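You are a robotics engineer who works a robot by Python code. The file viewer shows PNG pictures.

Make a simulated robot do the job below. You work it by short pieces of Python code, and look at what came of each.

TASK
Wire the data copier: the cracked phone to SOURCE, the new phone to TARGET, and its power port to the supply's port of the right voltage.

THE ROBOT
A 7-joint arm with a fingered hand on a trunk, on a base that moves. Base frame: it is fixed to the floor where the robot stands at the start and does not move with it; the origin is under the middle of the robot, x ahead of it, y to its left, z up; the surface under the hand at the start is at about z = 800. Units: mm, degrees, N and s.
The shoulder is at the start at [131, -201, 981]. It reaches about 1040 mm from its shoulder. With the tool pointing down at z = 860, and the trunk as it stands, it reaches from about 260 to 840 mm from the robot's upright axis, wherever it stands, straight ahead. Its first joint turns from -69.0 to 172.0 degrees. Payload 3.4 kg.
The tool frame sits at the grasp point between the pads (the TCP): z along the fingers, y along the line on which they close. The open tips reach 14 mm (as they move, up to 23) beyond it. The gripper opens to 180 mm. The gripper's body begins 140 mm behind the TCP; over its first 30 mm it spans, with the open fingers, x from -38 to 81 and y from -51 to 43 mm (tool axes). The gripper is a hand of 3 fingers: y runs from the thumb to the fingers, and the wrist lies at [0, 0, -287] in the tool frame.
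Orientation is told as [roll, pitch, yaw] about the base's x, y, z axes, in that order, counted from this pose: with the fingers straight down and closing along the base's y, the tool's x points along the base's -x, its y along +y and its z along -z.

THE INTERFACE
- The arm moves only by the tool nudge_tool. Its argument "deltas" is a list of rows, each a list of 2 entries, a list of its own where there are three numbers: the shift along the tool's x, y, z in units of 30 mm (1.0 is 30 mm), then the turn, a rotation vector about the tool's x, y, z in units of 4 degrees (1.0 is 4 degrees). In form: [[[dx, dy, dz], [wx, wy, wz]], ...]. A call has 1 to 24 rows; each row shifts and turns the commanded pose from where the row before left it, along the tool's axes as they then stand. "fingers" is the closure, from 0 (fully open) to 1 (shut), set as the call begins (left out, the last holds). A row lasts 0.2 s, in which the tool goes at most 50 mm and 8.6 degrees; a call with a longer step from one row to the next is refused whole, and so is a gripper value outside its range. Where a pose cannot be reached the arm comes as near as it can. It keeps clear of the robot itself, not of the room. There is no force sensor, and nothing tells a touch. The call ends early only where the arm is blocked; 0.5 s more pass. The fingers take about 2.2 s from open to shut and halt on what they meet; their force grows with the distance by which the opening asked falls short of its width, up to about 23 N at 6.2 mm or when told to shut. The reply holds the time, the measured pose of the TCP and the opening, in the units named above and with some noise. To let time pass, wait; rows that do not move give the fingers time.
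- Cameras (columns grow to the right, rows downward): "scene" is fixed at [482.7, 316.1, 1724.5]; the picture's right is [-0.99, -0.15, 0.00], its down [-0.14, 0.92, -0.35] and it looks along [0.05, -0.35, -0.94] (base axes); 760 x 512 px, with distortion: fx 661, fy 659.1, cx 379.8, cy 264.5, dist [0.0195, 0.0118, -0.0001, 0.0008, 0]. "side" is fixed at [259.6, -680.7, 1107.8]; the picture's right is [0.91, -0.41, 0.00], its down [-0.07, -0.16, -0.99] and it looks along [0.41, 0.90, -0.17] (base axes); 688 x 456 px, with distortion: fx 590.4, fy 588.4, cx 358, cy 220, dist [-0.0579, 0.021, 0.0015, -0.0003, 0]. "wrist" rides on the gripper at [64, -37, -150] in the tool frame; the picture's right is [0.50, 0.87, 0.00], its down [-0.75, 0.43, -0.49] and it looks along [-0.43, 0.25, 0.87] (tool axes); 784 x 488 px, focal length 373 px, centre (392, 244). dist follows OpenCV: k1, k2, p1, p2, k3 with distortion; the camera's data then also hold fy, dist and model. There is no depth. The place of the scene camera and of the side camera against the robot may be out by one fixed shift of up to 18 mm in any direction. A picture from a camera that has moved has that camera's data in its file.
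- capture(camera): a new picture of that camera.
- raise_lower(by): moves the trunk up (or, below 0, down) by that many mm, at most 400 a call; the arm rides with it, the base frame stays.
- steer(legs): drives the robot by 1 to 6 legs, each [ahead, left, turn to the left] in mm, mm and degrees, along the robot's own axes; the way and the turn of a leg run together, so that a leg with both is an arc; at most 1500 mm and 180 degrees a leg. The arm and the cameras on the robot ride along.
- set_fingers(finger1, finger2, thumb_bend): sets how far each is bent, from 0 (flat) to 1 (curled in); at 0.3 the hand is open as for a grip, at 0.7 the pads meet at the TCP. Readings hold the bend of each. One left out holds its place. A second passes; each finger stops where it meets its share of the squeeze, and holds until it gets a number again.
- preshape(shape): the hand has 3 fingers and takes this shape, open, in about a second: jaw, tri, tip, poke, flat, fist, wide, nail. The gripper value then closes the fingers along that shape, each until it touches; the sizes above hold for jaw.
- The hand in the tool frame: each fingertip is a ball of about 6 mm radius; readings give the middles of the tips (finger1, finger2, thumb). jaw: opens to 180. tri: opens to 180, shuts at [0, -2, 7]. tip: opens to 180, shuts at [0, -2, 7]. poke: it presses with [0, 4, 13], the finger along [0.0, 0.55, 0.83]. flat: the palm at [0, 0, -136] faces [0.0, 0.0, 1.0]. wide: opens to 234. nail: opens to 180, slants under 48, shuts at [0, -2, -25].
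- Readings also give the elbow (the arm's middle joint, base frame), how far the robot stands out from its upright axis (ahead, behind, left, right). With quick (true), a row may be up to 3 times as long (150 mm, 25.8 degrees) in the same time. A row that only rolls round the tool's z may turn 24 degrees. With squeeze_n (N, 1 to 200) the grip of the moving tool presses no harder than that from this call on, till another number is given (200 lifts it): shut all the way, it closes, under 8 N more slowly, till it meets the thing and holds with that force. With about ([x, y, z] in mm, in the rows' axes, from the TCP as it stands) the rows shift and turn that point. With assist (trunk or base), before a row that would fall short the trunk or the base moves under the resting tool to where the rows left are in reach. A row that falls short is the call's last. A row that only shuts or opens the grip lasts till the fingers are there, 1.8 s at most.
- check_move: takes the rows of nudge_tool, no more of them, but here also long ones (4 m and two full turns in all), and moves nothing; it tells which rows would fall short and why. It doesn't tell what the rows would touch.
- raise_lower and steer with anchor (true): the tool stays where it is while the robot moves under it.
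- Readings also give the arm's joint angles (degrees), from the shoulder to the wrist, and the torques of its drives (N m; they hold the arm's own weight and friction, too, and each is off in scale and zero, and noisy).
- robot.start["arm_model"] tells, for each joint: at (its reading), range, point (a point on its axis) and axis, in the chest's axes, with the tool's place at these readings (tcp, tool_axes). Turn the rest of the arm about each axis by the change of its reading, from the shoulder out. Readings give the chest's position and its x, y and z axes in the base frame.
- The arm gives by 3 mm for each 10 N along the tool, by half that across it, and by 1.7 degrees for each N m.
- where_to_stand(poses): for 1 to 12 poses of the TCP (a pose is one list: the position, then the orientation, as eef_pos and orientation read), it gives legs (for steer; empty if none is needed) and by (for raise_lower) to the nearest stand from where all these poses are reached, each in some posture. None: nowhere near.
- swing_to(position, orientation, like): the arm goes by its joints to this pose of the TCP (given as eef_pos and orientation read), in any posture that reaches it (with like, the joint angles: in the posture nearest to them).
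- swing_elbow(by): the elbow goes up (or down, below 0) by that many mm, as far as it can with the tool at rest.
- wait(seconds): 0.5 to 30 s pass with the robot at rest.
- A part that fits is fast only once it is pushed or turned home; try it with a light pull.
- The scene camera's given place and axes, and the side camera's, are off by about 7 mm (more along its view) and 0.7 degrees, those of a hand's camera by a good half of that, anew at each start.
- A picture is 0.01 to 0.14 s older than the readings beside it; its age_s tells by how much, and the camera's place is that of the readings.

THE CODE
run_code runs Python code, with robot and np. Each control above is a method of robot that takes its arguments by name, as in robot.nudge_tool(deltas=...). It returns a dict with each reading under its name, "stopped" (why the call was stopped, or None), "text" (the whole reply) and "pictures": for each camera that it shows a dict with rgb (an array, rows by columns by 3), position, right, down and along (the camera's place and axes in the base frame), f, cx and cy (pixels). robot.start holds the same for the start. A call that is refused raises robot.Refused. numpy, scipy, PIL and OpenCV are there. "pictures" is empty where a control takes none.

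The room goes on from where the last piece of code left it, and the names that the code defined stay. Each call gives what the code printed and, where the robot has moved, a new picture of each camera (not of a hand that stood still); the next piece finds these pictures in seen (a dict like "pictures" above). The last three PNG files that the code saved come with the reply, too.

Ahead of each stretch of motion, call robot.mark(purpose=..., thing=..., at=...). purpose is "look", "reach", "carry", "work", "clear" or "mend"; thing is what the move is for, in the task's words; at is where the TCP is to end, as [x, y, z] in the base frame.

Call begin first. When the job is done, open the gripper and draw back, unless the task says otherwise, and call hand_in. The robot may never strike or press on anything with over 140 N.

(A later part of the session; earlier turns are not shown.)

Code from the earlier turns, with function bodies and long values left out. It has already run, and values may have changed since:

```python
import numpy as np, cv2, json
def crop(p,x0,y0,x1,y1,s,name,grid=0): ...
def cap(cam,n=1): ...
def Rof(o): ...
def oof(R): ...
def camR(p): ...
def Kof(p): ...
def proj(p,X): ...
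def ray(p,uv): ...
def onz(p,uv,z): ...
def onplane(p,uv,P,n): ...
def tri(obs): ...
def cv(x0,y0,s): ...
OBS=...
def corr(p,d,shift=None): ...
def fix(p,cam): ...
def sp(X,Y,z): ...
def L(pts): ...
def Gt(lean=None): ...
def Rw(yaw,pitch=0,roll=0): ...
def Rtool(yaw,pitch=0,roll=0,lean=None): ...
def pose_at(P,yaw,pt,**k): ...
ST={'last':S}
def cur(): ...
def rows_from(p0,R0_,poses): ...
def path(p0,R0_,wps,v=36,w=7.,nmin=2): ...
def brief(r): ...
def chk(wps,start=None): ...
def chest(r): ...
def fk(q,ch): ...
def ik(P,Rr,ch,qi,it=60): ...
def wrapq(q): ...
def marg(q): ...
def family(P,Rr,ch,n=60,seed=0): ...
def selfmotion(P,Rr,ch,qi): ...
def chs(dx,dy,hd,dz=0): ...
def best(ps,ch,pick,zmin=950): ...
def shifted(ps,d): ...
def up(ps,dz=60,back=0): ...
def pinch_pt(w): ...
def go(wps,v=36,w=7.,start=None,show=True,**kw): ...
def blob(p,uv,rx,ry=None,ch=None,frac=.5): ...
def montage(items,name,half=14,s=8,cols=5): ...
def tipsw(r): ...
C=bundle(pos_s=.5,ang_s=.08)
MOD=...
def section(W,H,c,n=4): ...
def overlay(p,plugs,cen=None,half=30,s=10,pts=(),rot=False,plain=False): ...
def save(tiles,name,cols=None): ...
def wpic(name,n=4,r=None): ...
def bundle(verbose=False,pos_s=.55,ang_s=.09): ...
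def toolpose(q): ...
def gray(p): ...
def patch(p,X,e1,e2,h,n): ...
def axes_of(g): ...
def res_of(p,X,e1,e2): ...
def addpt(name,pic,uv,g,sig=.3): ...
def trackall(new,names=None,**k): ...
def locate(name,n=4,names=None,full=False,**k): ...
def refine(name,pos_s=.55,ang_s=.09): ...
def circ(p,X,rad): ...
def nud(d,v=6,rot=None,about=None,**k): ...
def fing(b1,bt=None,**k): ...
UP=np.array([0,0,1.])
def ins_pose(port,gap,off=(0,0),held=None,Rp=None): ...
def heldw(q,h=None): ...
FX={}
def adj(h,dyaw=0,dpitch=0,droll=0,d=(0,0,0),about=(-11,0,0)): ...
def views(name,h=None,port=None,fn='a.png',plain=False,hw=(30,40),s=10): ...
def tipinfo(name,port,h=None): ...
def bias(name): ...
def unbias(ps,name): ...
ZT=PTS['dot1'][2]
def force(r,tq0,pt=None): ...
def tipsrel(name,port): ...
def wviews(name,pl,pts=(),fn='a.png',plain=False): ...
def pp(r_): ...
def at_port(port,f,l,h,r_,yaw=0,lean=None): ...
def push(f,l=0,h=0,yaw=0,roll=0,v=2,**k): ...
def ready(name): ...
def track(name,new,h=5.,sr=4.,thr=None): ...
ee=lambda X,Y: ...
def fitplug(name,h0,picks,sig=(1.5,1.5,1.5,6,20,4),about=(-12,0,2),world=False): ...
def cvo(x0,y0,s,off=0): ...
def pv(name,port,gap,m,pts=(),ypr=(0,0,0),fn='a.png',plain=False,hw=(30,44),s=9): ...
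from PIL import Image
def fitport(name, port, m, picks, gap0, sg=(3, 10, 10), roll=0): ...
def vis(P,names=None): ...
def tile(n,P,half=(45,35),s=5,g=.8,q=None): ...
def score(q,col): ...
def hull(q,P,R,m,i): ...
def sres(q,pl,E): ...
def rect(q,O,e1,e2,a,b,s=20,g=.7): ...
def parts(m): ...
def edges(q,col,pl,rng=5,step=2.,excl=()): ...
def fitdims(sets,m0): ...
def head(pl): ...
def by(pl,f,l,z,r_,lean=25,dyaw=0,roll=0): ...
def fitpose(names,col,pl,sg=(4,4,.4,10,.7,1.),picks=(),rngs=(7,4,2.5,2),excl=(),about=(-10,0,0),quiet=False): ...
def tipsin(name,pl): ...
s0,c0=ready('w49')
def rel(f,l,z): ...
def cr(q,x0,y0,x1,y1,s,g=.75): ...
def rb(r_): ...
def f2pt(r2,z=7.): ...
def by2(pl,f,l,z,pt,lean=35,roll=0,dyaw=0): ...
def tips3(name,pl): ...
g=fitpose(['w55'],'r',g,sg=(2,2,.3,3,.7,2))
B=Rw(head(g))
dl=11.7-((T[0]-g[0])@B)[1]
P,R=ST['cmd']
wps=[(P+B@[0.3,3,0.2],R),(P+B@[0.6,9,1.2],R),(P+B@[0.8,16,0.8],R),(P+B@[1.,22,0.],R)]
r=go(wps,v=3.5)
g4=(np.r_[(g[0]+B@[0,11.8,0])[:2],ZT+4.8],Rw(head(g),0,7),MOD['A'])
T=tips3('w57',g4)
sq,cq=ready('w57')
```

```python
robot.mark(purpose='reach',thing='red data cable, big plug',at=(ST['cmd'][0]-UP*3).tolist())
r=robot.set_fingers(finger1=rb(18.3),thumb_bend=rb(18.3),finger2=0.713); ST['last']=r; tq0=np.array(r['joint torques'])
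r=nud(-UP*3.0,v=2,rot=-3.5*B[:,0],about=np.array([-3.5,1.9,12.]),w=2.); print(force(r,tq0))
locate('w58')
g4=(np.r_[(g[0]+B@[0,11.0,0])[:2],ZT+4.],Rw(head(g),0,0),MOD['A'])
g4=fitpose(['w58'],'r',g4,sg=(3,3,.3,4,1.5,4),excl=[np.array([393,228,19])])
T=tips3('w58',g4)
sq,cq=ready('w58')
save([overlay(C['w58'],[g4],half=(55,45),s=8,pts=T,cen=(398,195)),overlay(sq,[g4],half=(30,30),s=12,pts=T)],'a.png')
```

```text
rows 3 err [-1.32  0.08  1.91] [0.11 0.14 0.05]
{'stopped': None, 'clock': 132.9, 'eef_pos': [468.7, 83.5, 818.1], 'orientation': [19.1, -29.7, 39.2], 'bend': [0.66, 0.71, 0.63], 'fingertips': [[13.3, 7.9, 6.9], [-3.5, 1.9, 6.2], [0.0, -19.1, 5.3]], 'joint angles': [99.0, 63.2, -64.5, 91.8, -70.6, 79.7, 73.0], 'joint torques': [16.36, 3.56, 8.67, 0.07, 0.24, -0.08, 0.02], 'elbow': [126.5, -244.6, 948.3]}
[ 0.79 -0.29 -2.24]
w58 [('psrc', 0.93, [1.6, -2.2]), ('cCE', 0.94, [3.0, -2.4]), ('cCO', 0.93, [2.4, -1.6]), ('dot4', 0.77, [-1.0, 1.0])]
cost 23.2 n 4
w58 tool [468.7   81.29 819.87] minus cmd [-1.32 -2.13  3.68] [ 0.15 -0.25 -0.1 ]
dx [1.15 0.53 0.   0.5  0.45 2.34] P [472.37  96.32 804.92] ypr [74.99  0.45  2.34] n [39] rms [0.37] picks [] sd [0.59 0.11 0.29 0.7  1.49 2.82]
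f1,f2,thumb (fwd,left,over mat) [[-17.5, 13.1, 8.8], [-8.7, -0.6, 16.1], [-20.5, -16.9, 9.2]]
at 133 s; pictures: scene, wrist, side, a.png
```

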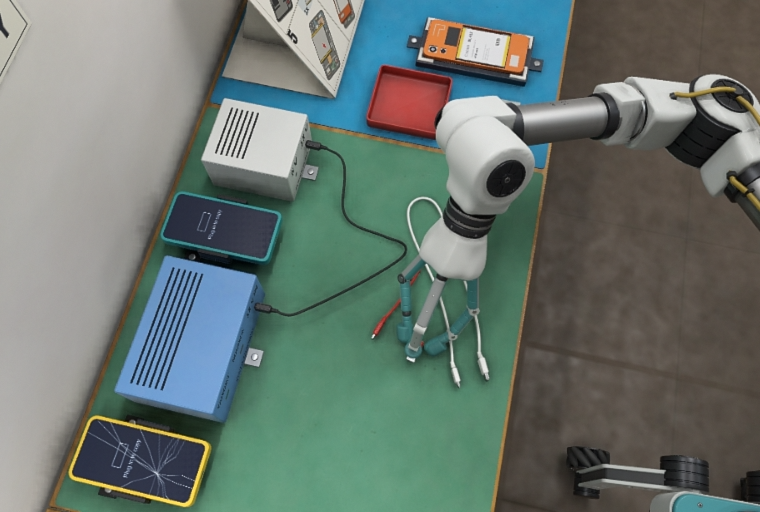

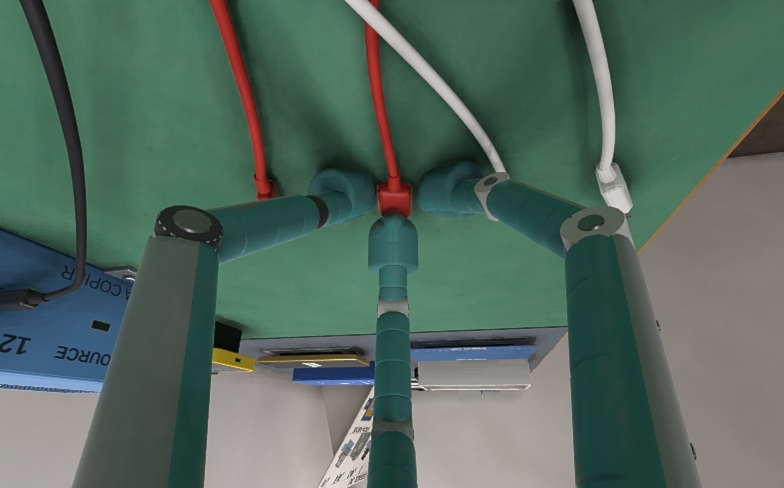

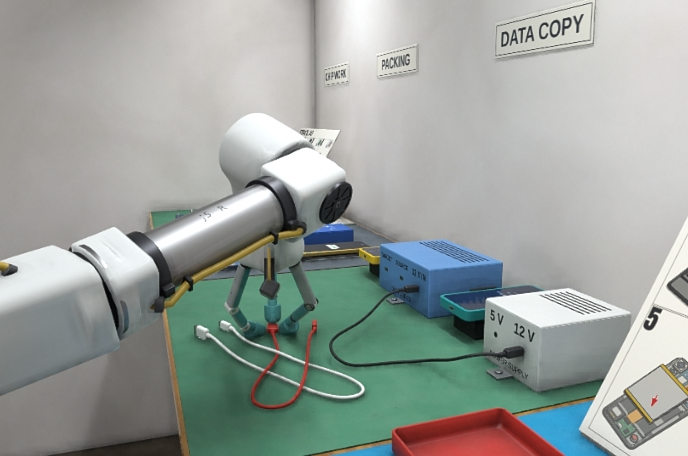

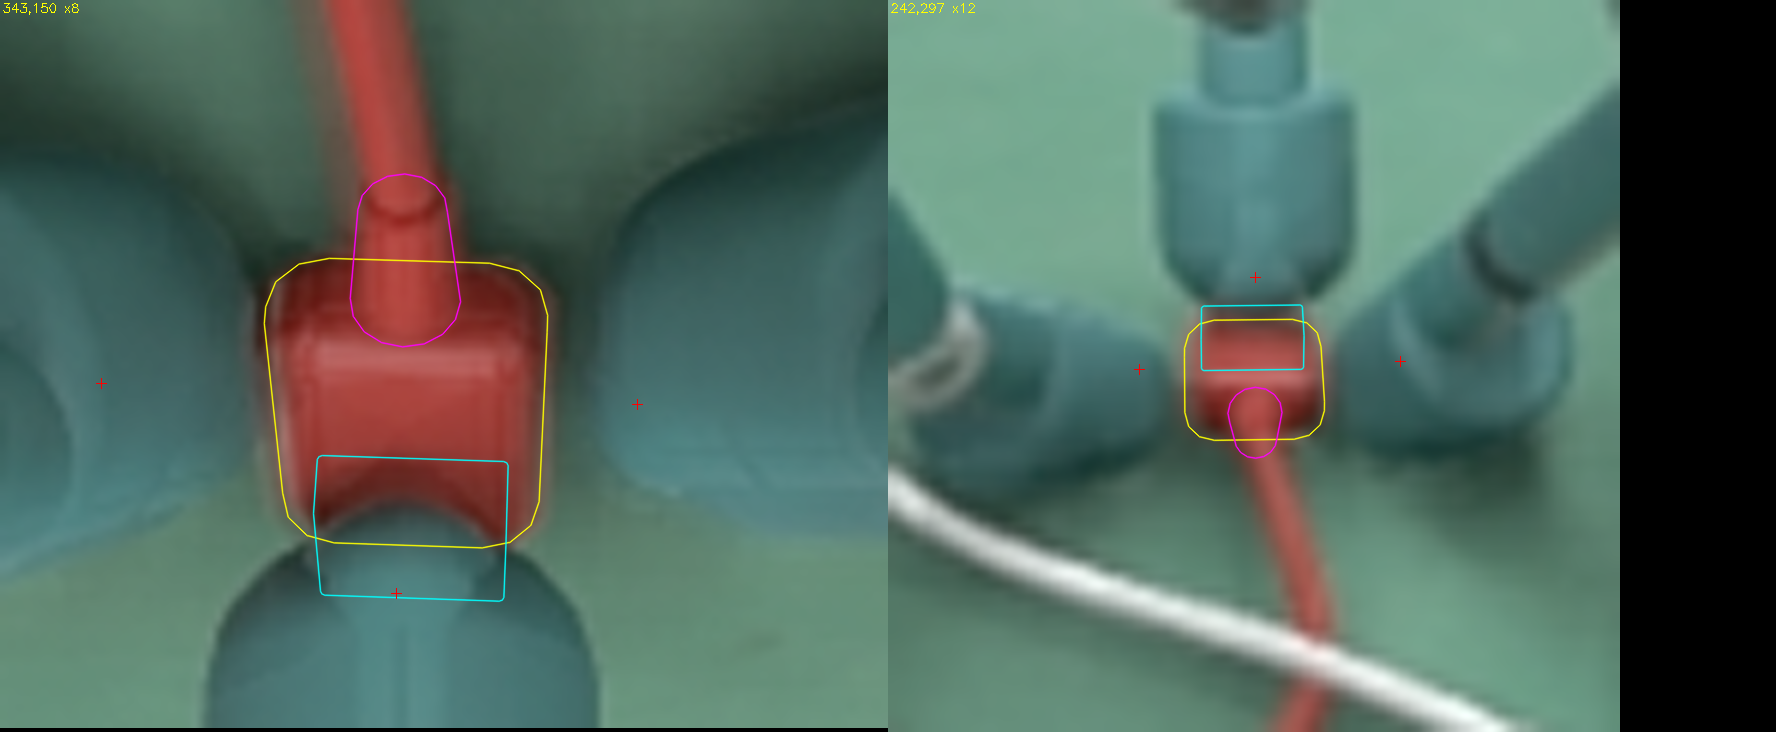

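```python
for k in OBS: OBS[k].pop('w58',None)
C.pop('w58'); FX.pop(('w58','side')); FX.pop(('w58','scene'))
r=robot.capture(camera='wrist'); print({k:r.get(k) for k in ['clock','eef_pos','orientation','bend','fingertips','joint torques']})
locate('w58')
g4=fitpose(['w58'],'r',g4,sg=(3,3,.3,4,1.5,4),excl=[np.array([393,228,19])])
T=tips3('w58',g4)
sq,cq=ready('w58')
save([overlay(C['w58'],[g4],half=(55,45),s=8,pts=T,cen=(398,195)),overlay(sq,[g4],half=(30,30),s=12,pts=T)],'a.png')
```

```text
{'clock': None, 'eef_pos': None, 'orientation': None, 'bend': None, 'fingertips': None, 'joint torques': None}
w58 [('psrc', 0.98, [1.9, -2.3]), ('cCE', 0.98, [3.1, -2.4]), ('cCO', 0.97, [2.6, -1.6]), ('dot4', 0.79, [-1.2, 1.0])]
cost 22.5 n 4
w58 tool [468.8   81.42 819.84] minus cmd [-1.22 -2.    3.66] [ 0.18 -0.27 -0.13]
dx [ 0.15  0.2  -0.04  0.06  0.04  0.05] P [472.2   96.52 804.88] ypr [75.05  0.48  2.39] n [40] rms [0.37] picks [] sd [0.58 0.11 0.3  0.72 1.34 2.58]
f1,f2,thumb (fwd,left,over mat) [[-17.5, 12.8, 8.7], [-8.7, -0.8, 16.1], [-20.5, -17.1, 9.2]]
at 133 s; pictures: a.png
```

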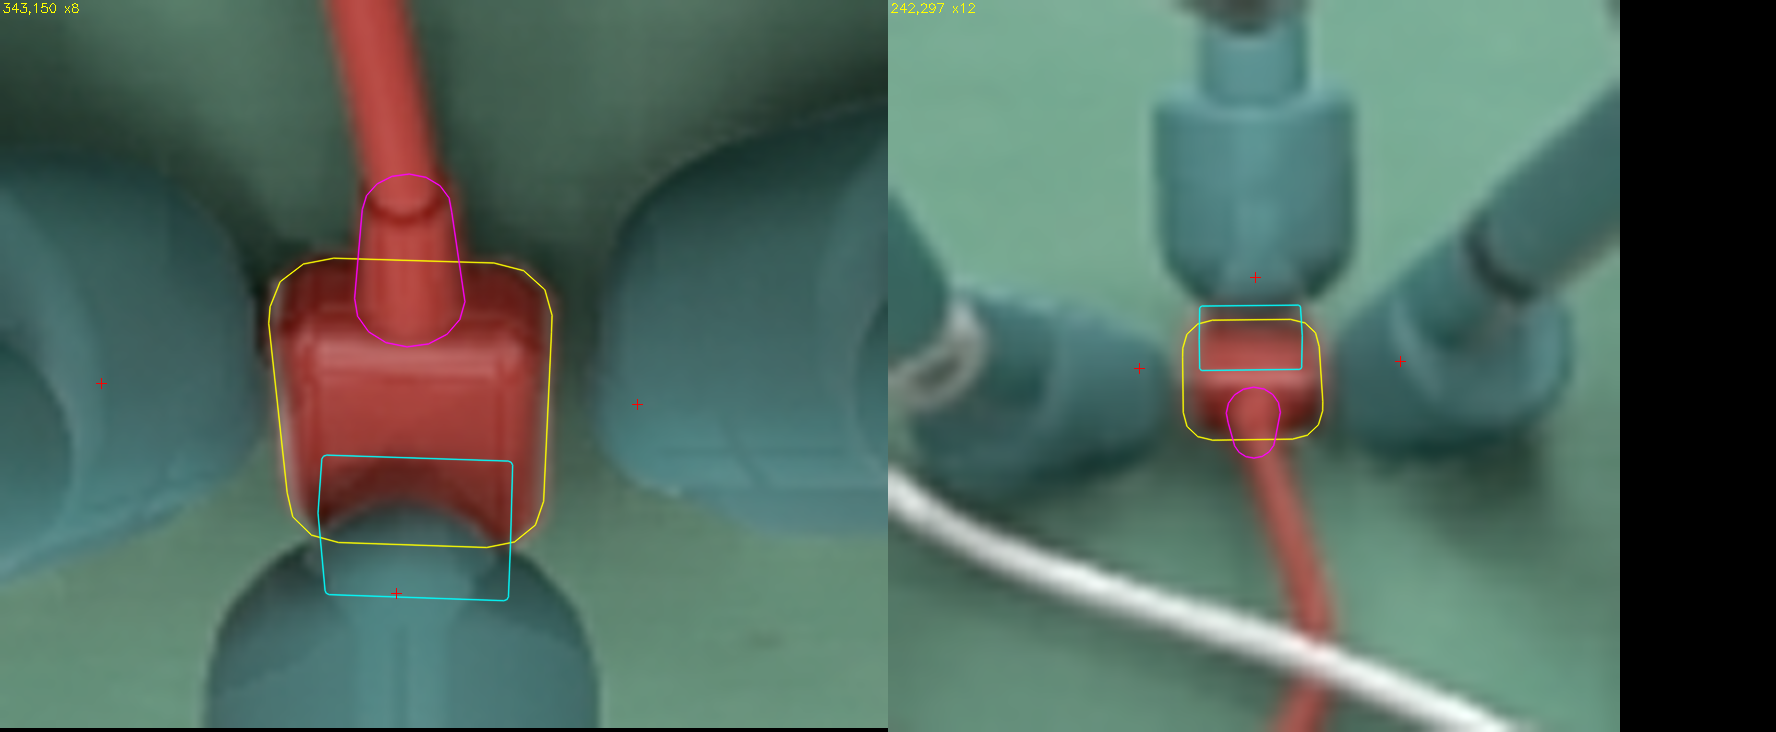

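```python
r=robot.set_fingers(finger1=0.675,thumb_bend=0.675); ST['last']=r; brief(r); print(force(r,tq0))
def locate2(name,**k):
    cap('wrist',1); return locate(name,**k)
locate2('w59')
g5=fitpose(['w59'],'r',g4,sg=(3,3,.5,4,2,4),excl=[np.array([393,228,19]),np.array([360,197,22]),np.array([428,197,22])])
T=tips3('w59',g5)
sq,cq=ready('w59')
save([overlay(C['w59'],[g5],half=(55,45),s=8,pts=T,cen=(398,195)),overlay(sq,[g5],half=(30,30),s=12,pts=T)],'a.png')
```

```text
{'stopped': None, 'clock': 134.9, 'eef_pos': [469.2, 83.4, 818.6], 'orientation': [19.1, -29.8, 39.0], 'bend': [0.66, 0.71, 0.67], 'fingertips': [[12.9, 8.6, 7.8], [-3.0, 1.3, 4.8], [-0.6, -12.4, 7.5]], 'joint angles': [99.1, 63.2, -64.5, 91.7, -70.6, 79.7, 73.1], 'joint torques': [16.38, 3.07, 8.13, 0.1, 0.28, 0.06, -0.09], 'elbow': [126.5, -244.6, 948.3]}
[ 0.36  0.04 -2.81]
w59 [('psrc', 0.99, [2.4, -1.0]), ('cCE', 0.98, [0.9, -1.2]), ('cCO', 0.96, [0.3, -0.1])]
cost 24.5 n 3
w59 tool [469.13  82.98 818.83] minus cmd [-0.89 -0.45  2.64] [ 0.19  0.05 -0.2 ]
dx [ 2.04  0.74 -0.01  0.26  0.59 -1.  ] P [471.97  98.7  804.76] ypr [75.31  1.08  1.39] n [12] rms [0.43] picks [] sd [0.87 0.29 0.49 1.67 1.94 2.88]
f1,f2,thumb (fwd,left,over mat) [[-16.8, 12.6, 7.5], [-10.5, -1.7, 15.8], [-16.5, -12.3, 8.5]]
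at 135 s; pictures: scene, wrist, side, a.png
```

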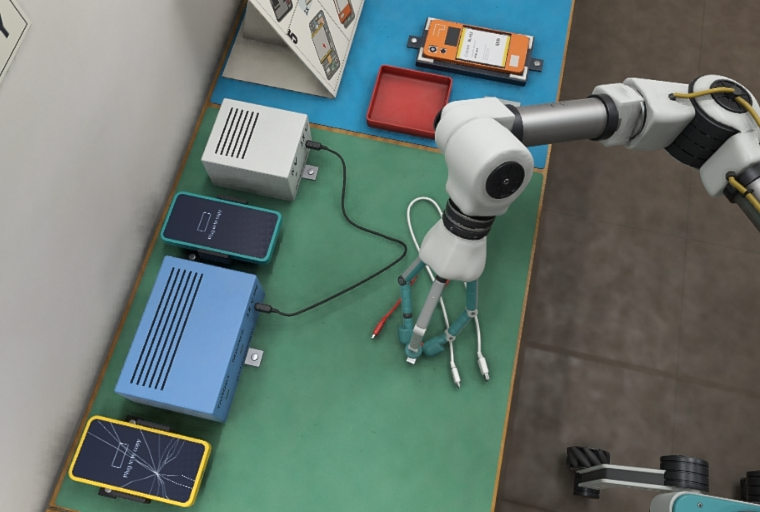

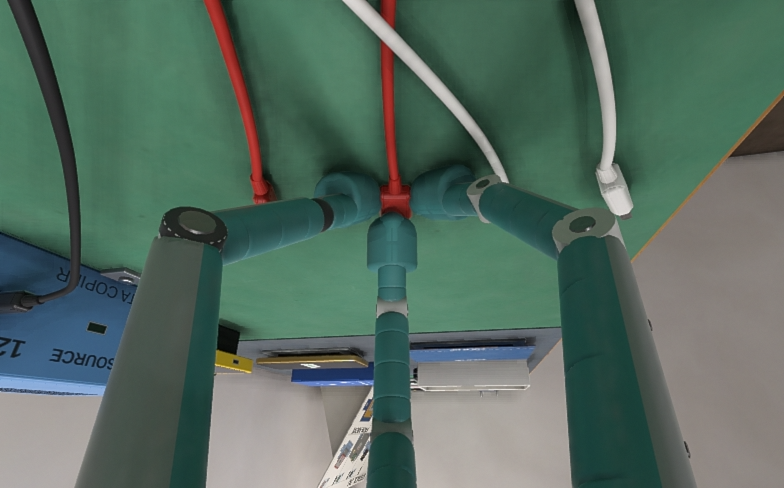

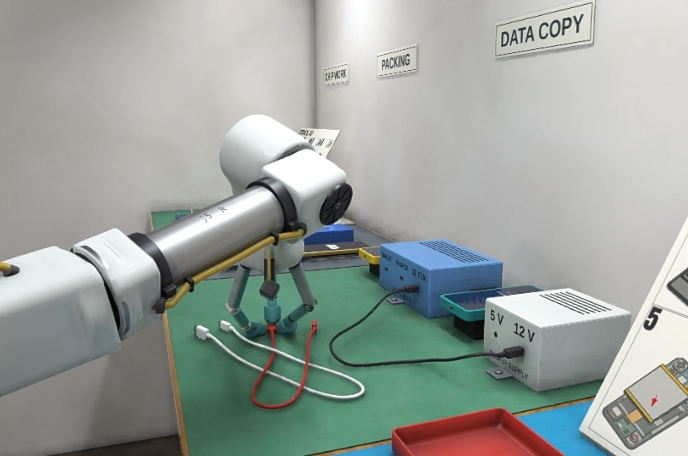

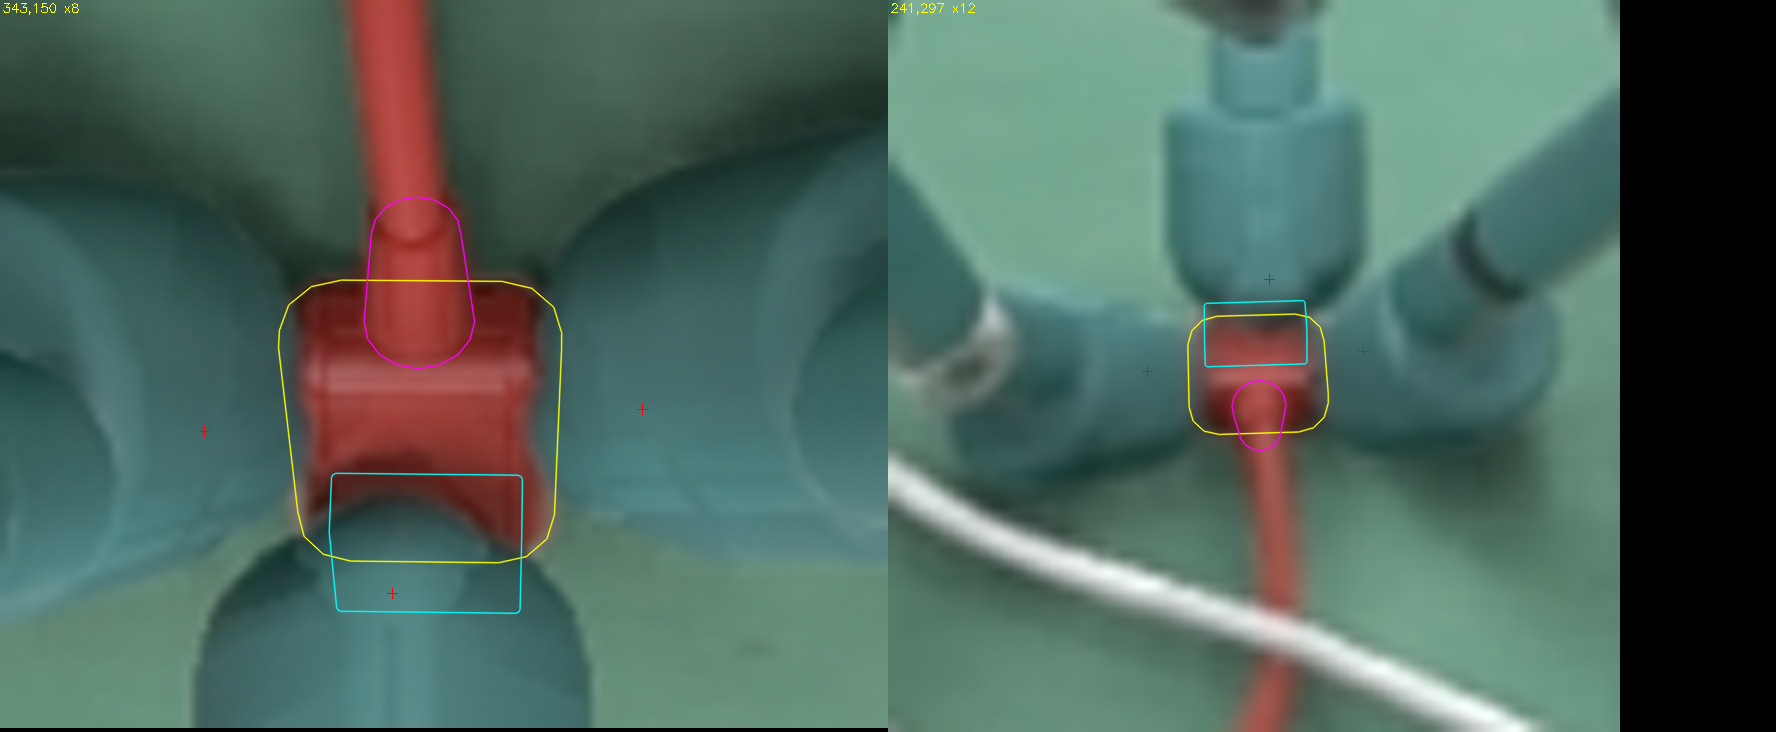

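```python
r=robot.set_fingers(finger2=0.2); ST['last']=r; brief(r); print(force(r,tq0))
locate2('w60')
EX=[np.array([360,197,24]),np.array([430,197,24])]
g6=fitpose(['w60'],'r',g5,sg=(3,3,.5,4,2,4),excl=EX)
T=tips3('w60',g6)
sq,cq=ready('w60')
save([overlay(C['w60'],[g6],half=(45,40),s=9,pts=T,cen=(396,203)),overlay(sq,[g6],half=(30,30),s=12,pts=T)],'a.png')
save([cr(s0,220,300,380,420,6,1),cr(sq,220,300,380,420,6,1)],'b.png')
```

```text
{'stopped': None, 'clock': 136.4, 'eef_pos': [470.4, 83.2, 816.6], 'orientation': [19.1, -29.8, 39.0], 'bend': [0.68, 0.35, 0.64], 'fingertips': [[9.6, 5.8, 5.8], [-74.1, 42.8, 7.8], [-0.2, -16.3, 5.0]], 'joint angles': [99.0, 63.2, -64.5, 91.8, -70.7, 79.6, 73.0], 'joint torques': [17.33, 3.57, 8.81, -0.42, 0.4, -0.11, -0.08], 'elbow': [129.9, -247.3, 947.2]}
[ 0.65 -0.81 -1.08]
w60 [('psrc', 0.99, [1.6, -1.1]), ('cCE', 0.98, [0.3, -1.4]), ('cCO', 0.97, [-0.4, -0.1]), ('dot4', 0.73, [0.8, 0.9])]
cost 27.4 n 4
w60 tool [468.82  82.16 817.63] minus cmd [-1.2  -1.27  1.44] [ 0.16 -0.04 -0.09]
dx [ 0.46 -4.46  0.03 -4.72  0.17 -0.59] P [477.19  97.77 804.76] ypr [70.57  1.25  0.8 ] n [13] rms [0.43] picks [] sd [1.38 0.23 0.48 1.43 1.89 3.85]
f1,f2,thumb (fwd,left,over mat) [[-19.2, 12.4, 8.7], [57.0, 7.5, 59.2], [-20.3, -11.8, 8.0]]
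at 137 s; pictures: scene, wrist, side, a.png, b.png
```

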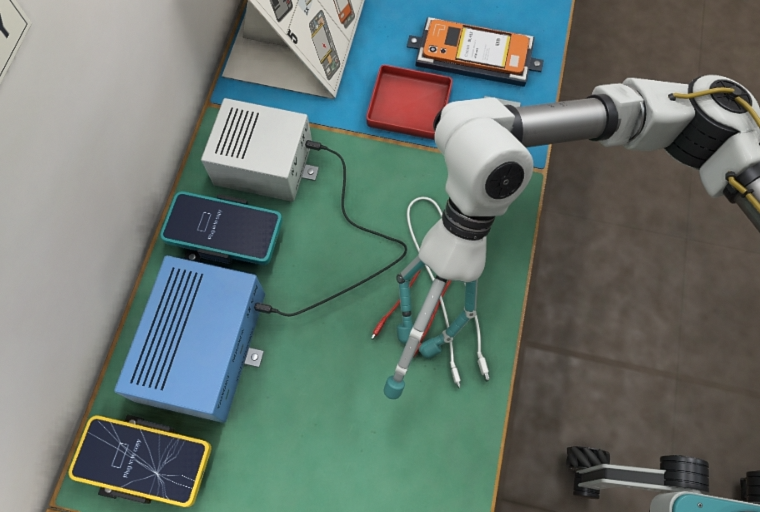

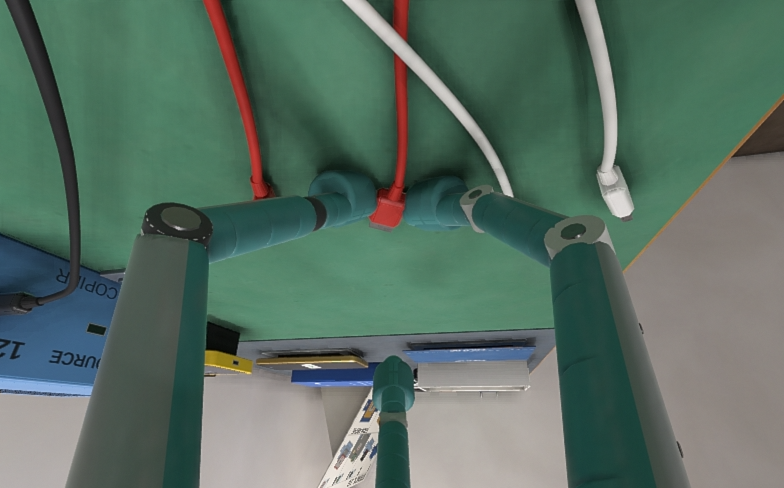

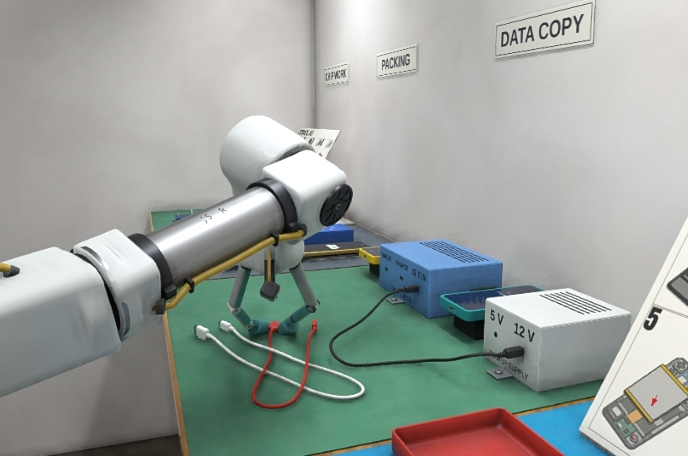

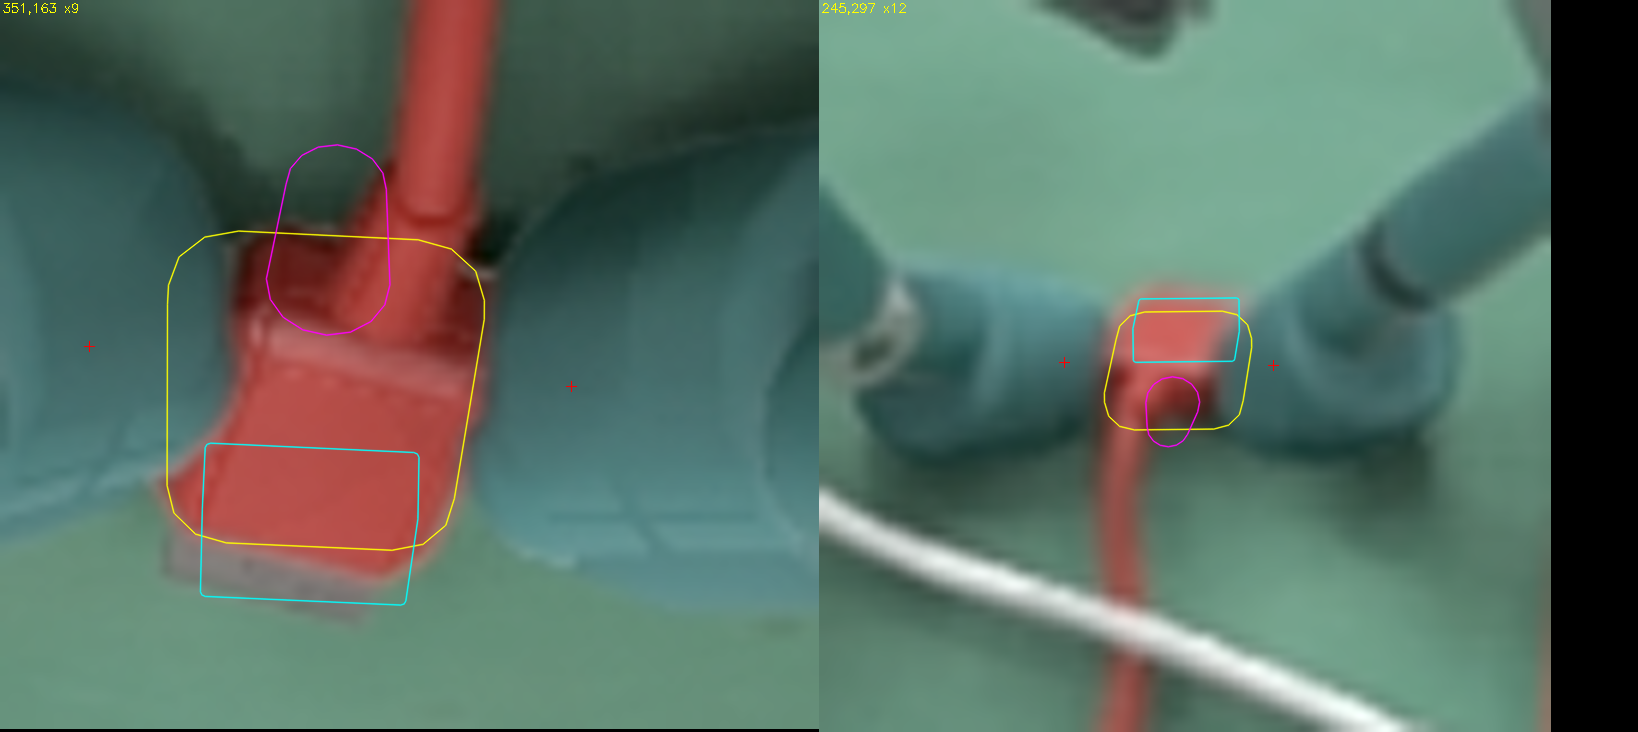

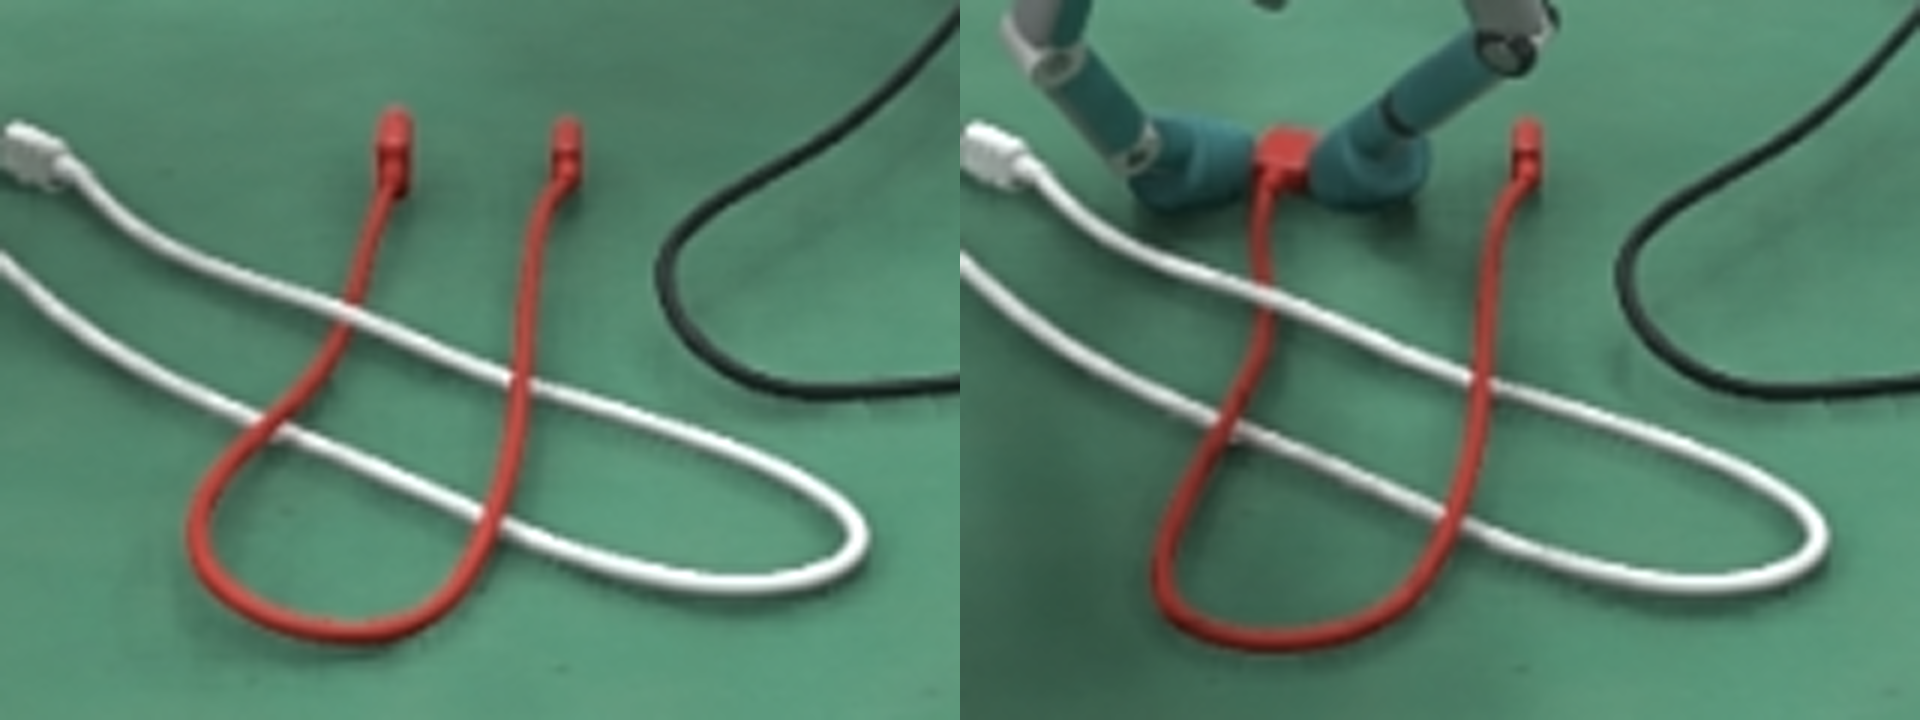

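```python
w=cvo(351,163,9); sd=cvo(245,297,12,819)
g6=(g5[0],Rw(head(g5)-12,0,0),MOD['A'])
pk=[('w60',(10.2,-6,2.25),w(165,573),.7),('w60',(10.2,6,2.25),w(365,627),.7),('w60',(-20,0,3.3),w(363,363),.7),('w60',(-29.5,0,2.4),w(430,222),.7),('w60',(-21.1,0,3.1),w(380,343),.9),('w60',(0,4.6,4),w(385,580),.7),(sq,(-29.5,0,0),sd(1125,415),1.2),(sq,(0,0,4),sd(None,287),1.)]
g6=fitpose(['w60'],'r',g6,sg=(5,5,2,10,6,8),excl=EX,picks=pk,rngs=(2,2))
T=tips3('w60',g6); print(((T-g6[0])@g6[1]).round(1))
save([overlay(C['w60'],[g6],half=(45,40),s=9,pts=T,cen=(396,203)),overlay(sq,[g6],half=(30,30),s=12,pts=T),overlay(cq,[g6],half=(18,18),s=12,pts=T)],'a.png')
```

```text
dx [ 1.24 -5.08  0.72 -2.2   1.27  8.84] P [477.4   97.35 805.26] ypr [61.11  1.27  8.84] n [9] rms [0.38] picks [-0.3  0.6 -0.4  0.1  1.9 -0.8 -1.2  3.3  0.1  0.1 -1.8 -1.6  0.3  0.6  1.8] sd [2.4  0.5  1.43 0.71 0.95 2.77]
f1,f2,thumb (fwd,left,over mat) [[-20.7, 9.5, 8.7], [55.2, 17.2, 59.2], [-17.8, -14.5, 8.0]]
[[-20.8  10.    2.5]
 [ 54.   25.6  52.9]
 [-17.9 -13.9   5.6]]
at 137 s; pictures: none, as the robot has not moved
```

```python
r=robot.set_fingers(finger1=0.674,thumb_bend=0.674,finger2=0.2); ST['last']=r; brief(r); print(force(r,tq0))
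locate2('w61')
g7=(g6[0],Rw(head(g6)+7,0,3),MOD['A'])
T=tips3('w61',g7)
sq,cq=ready('w61')
save([overlay(C['w61'],[g7],half=(45,40),s=9,pts=T,cen=(396,203)),overlay(sq,[g7],half=(30,30),s=12,pts=T)],'a.png')
```

```text
{'stopped': None, 'clock': 138.0, 'eef_pos': [468.8, 82.9, 819.0], 'orientation': [19.0, -29.8, 39.1], 'bend': [0.7, 0.2, 0.64], 'fingertips': [[3.0, 7.5, 5.8], [-96.0, 55.2, 1.9], [0.5, -16.7, 6.4]], 'joint angles': [99.0, 63.2, -64.5, 91.7, -70.6, 79.6, 73.0], 'joint torques': [15.87, 2.56, 7.52, 0.18, 0.32, 0.0, -0.07], 'elbow': [128.2, -243.3, 950.9]}
[ 0.49  1.17 -3.78]
w61 [('psrc', 0.97, [2.5, -0.6]), ('cCE', 0.97, [1.1, -0.7]), ('cCO', 0.94, [0.4, 0.2])]
cost 22.9 n 3
w61 tool [468.76  81.74 818.88] minus cmd [-1.26 -1.68  2.69] [ 0.13 -0.01 -0.22]
f1,f2,thumb (fwd,left,over mat) [[-14.3, 10.6, 13.8], [73.7, 11.7, 79.7], [-19.8, -12.3, 7.7]]
at 140 s; pictures: scene, wrist, side, a.png
```

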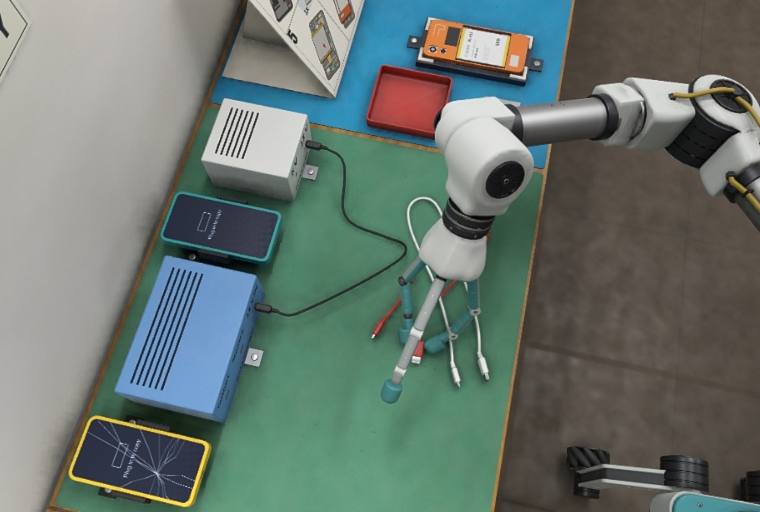

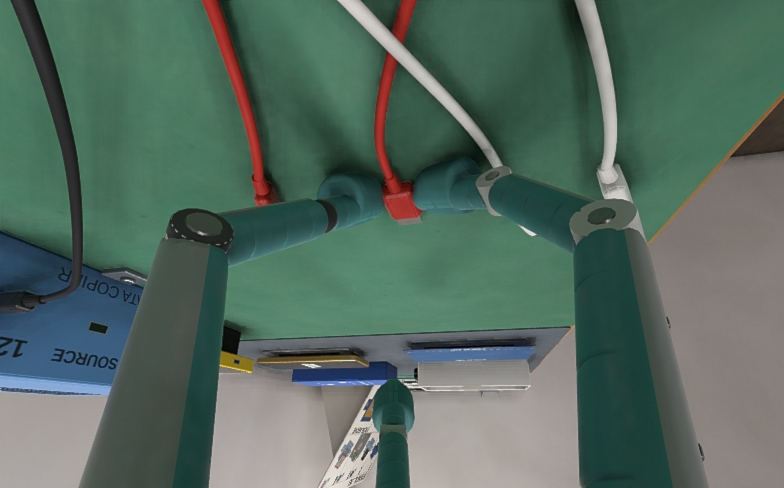

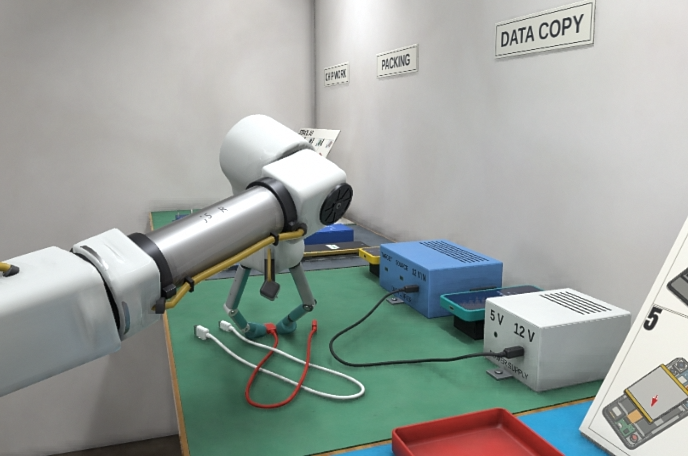

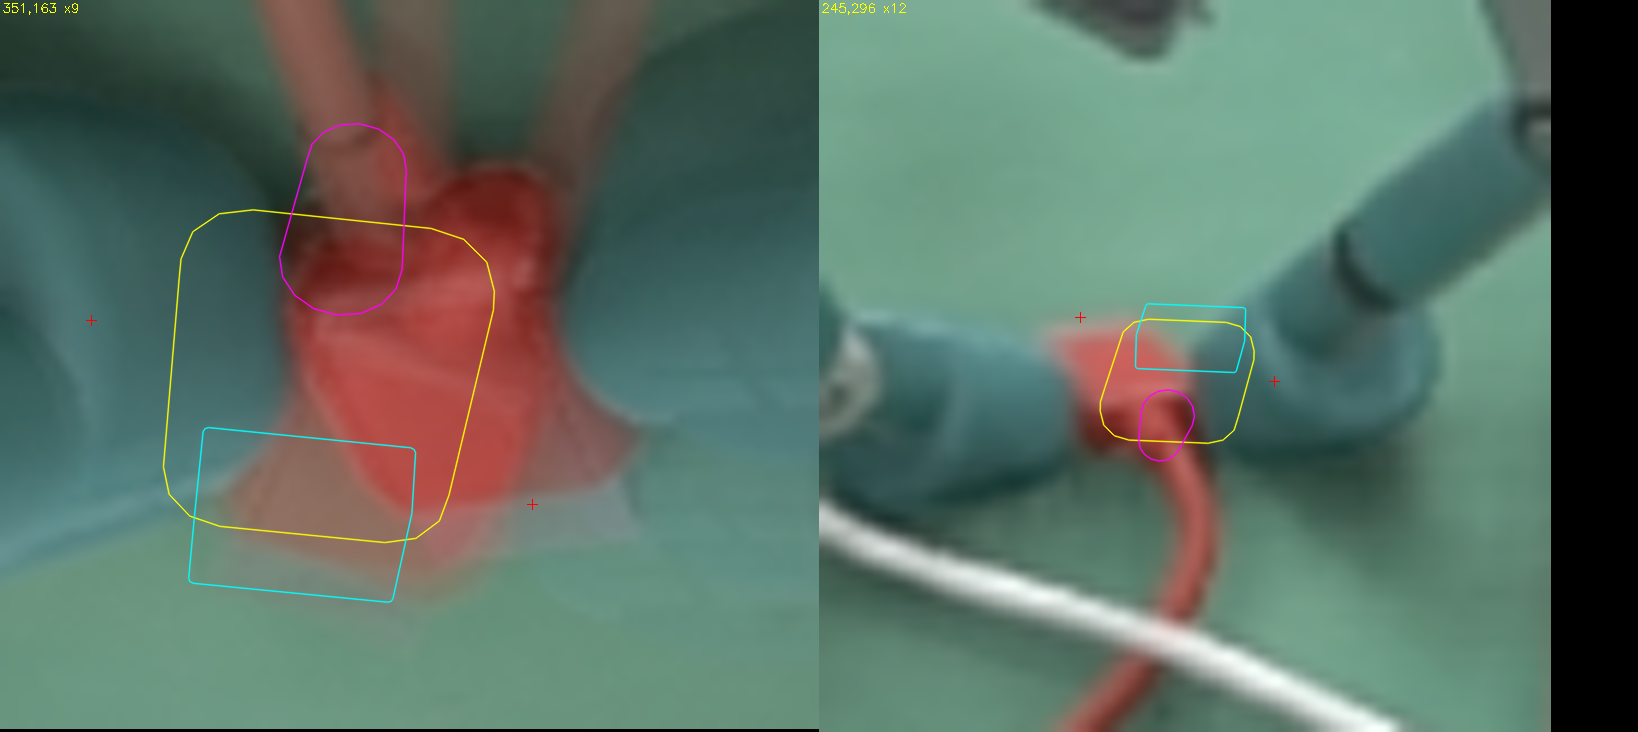

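```python
def relook(name):
    for k in OBS: OBS[k].pop(name,None)
    C.pop(name,None); FX.pop((name,'side'),None); FX.pop((name,'scene'),None); return locate(name)
fr=[robot.capture(camera='wrist') for i in range(4)]
print([f['text'][:120] for f in fr])
Image.fromarray(np.hstack([cr(f['pictures']['wrist'],355,160,445,245,5) for f in fr])).save('b.png')
relook('w61')
g7=(g6[0]+B@[0,9,0],Rw(head(g5)+12,0,0),MOD['A'])
sq,cq=ready('w61')
save([overlay(C['w61'],[g7],half=(45,40),s=9,cen=(396,203)),overlay(sq,[g7],half=(30,30),s=12)],'a.png')
```

```text
['taken', 'taken', 'taken', 'taken']
w61 [('psrc', 0.98, [2.9, -0.7]), ('dot1', 0.75, [-2.4, 1.8]), ('cCE', 0.98, [1.4, -0.8]), ('cCO', 0.96, [0.7, 0.1]), ('dot4', 0.81, [-0.7, 1.6])]
cost 36.8 n 5
w61 tool [469.89  81.97 818.3 ] minus cmd [-0.13 -1.46  2.12] [ 0.09 -0.14 -0.12]
at 140 s; pictures: b.png, a.png
```

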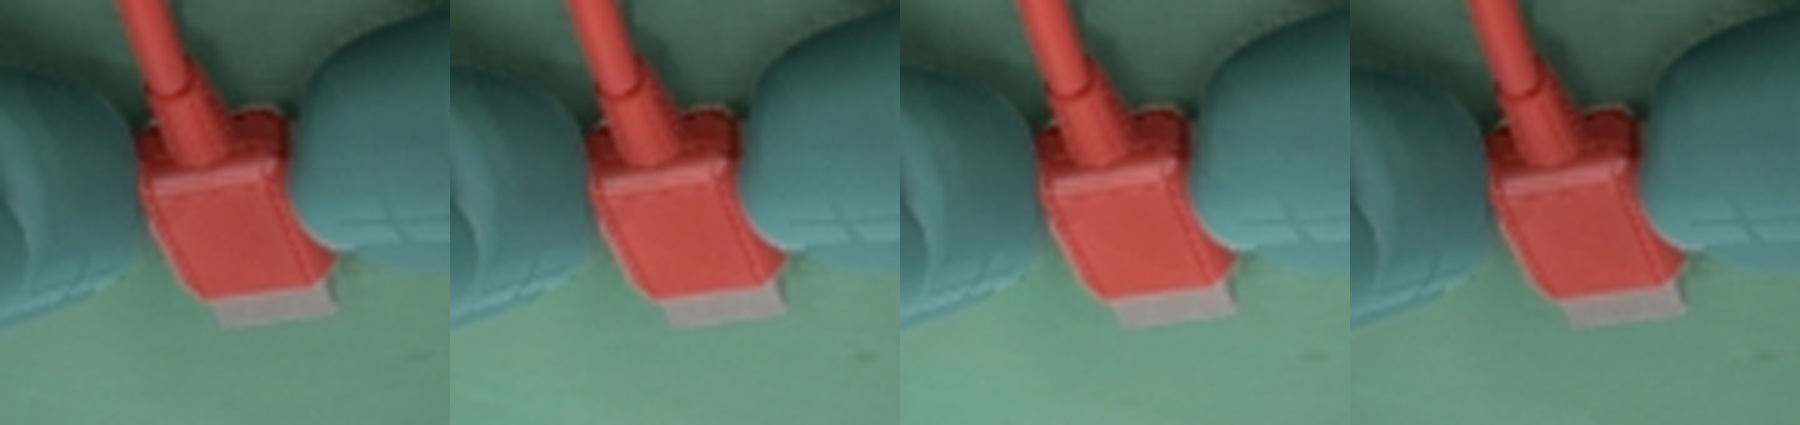

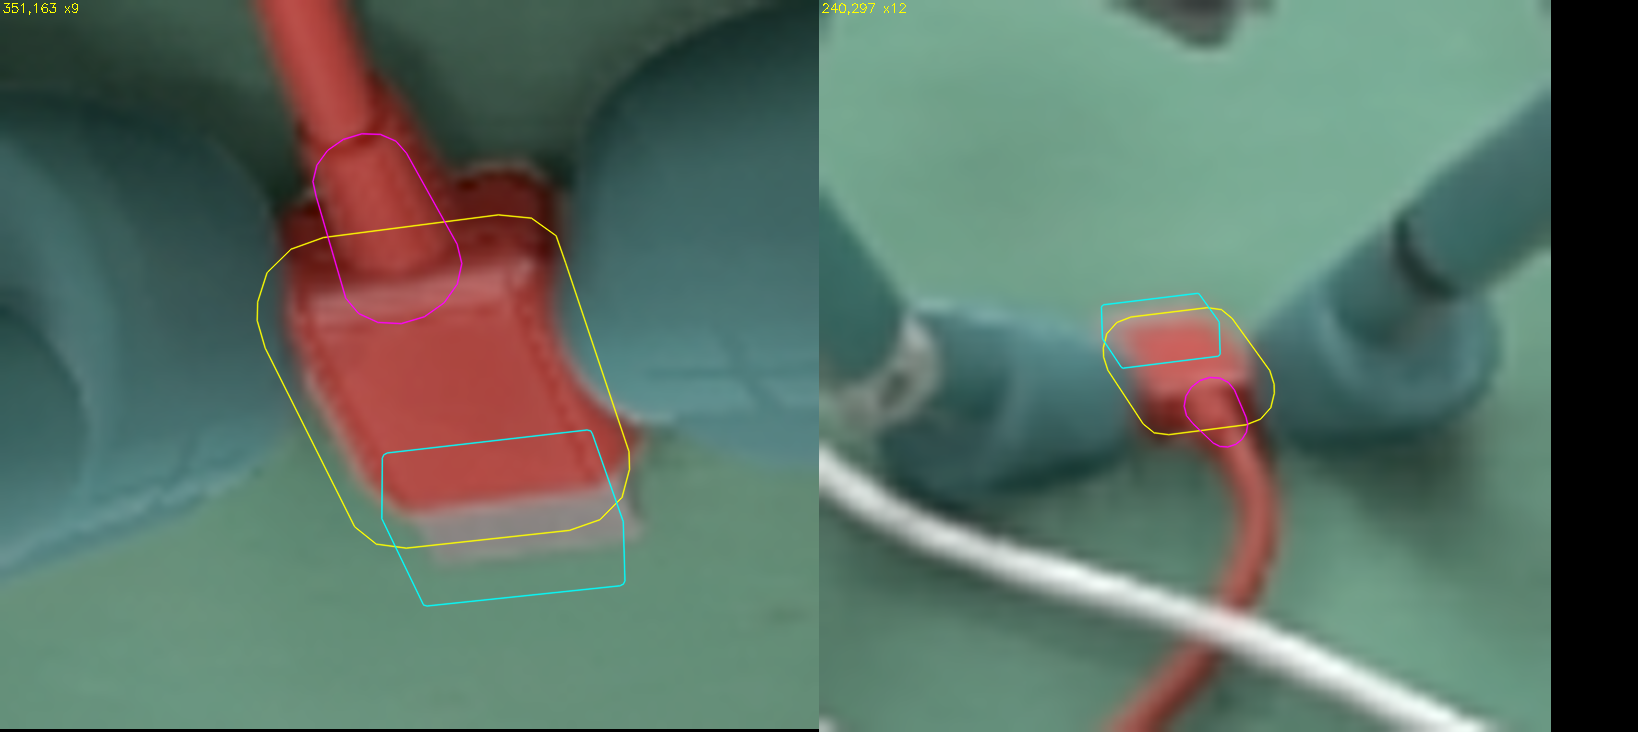

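```python
w=cvo(351,163,9); sd=cvo(240,297,12,819)
pk=[('w61',(10.2,-6,2.25),w(435,562),.7),('w61',(10.2,6,2.25),w(640,537),.7),('w61',(-20,0,3.3),w(415,293),.7),('w61',(-29.5,0,2.4),w(343,152),.7),('w61',(0,0,4),w(500,502),.7),(sq,(0,0,4),sd(None,323),1.)]
g7=fitpose(['w61'],'r',g7,sg=(5,5,.6,10,3,5),excl=EX+[np.array([420,200,14])],picks=pk,rngs=(3,2))
P,R=toolpose(C['w61']); HELD=(R.T@(g7[0]-P),R.T@g7[1],MOD['A'])
robot.mark(purpose='carry',thing='red data cable, big plug to TARGET',at=at_port('ptgt',-24,0,0,14,lean=35)[0].tolist())
r=nud(UP*15+B@[3,0,0],v=5)
locate2('w62')
g8=heldw(C['w62']); T=tips3('w62',g8); print(((T-g8[0])@g8[1]).round(1))
sq,cq=ready('w62')
save([overlay(C['w62'],[g8],half=(45,40),s=9,pts=T,cen=(396,203)),overlay(sq,[g8],half=(30,30),s=12,pts=T)],'a.png')
```

```text
dx [-3.86  1.3  -0.29  1.1   0.63  0.58] P [467.05  95.97 804.86] ypr [88.4   0.63  0.58] n [15] rms [0.32] picks [ 0.2  0.5  0.4  1.  -0.8 -0.2  2.8  2.6 -0.1 -0.8  0.4] sd [1.05 0.29 0.65 0.7  0.89 2.35]
rows 6 err [-0.22  0.69  0.41] [ 0.11  0.14 -0.05]
{'stopped': None, 'clock': 141.5, 'eef_pos': [470.6, 87.0, 831.6], 'orientation': [19.1, -29.7, 39.1], 'bend': [0.67, 0.2, 0.7], 'fingertips': [[11.9, 7.8, 7.2], [-95.7, 55.5, 1.9], [0.0, -9.6, 8.8]], 'joint angles': [100.4, 62.3, -64.1, 91.1, -70.5, 81.1, 74.1], 'joint torques': [18.9, 3.38, 9.57, 0.13, 0.9, -0.23, -0.11], 'elbow': [134.1, -243.3, 954.8]}
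w62 [('psrc', 0.99, [2.2, -0.3]), ('cCE', 0.98, [0.8, -0.5]), ('cCO', 0.97, [0.1, 0.5]), ('cDA', 0.9, [0.7, -0.5])]
cost 24.5 n 4
w62 tool [470.63  85.55 832.23] minus cmd [-0.2  -0.77  1.04] [ 0.14  0.16 -0.09]
f1,f2,thumb (fwd,left,over mat) [[-11.9, 9.3, 21.7], [75.2, -25.7, 92.9], [-14.9, -11.6, 21.3]]
[[-11.9   9.3   3.6]
 [ 74.4 -24.5  76.2]
 [-15.  -11.6   3.5]]
at 142 s; pictures: scene, wrist, side, a.png
```

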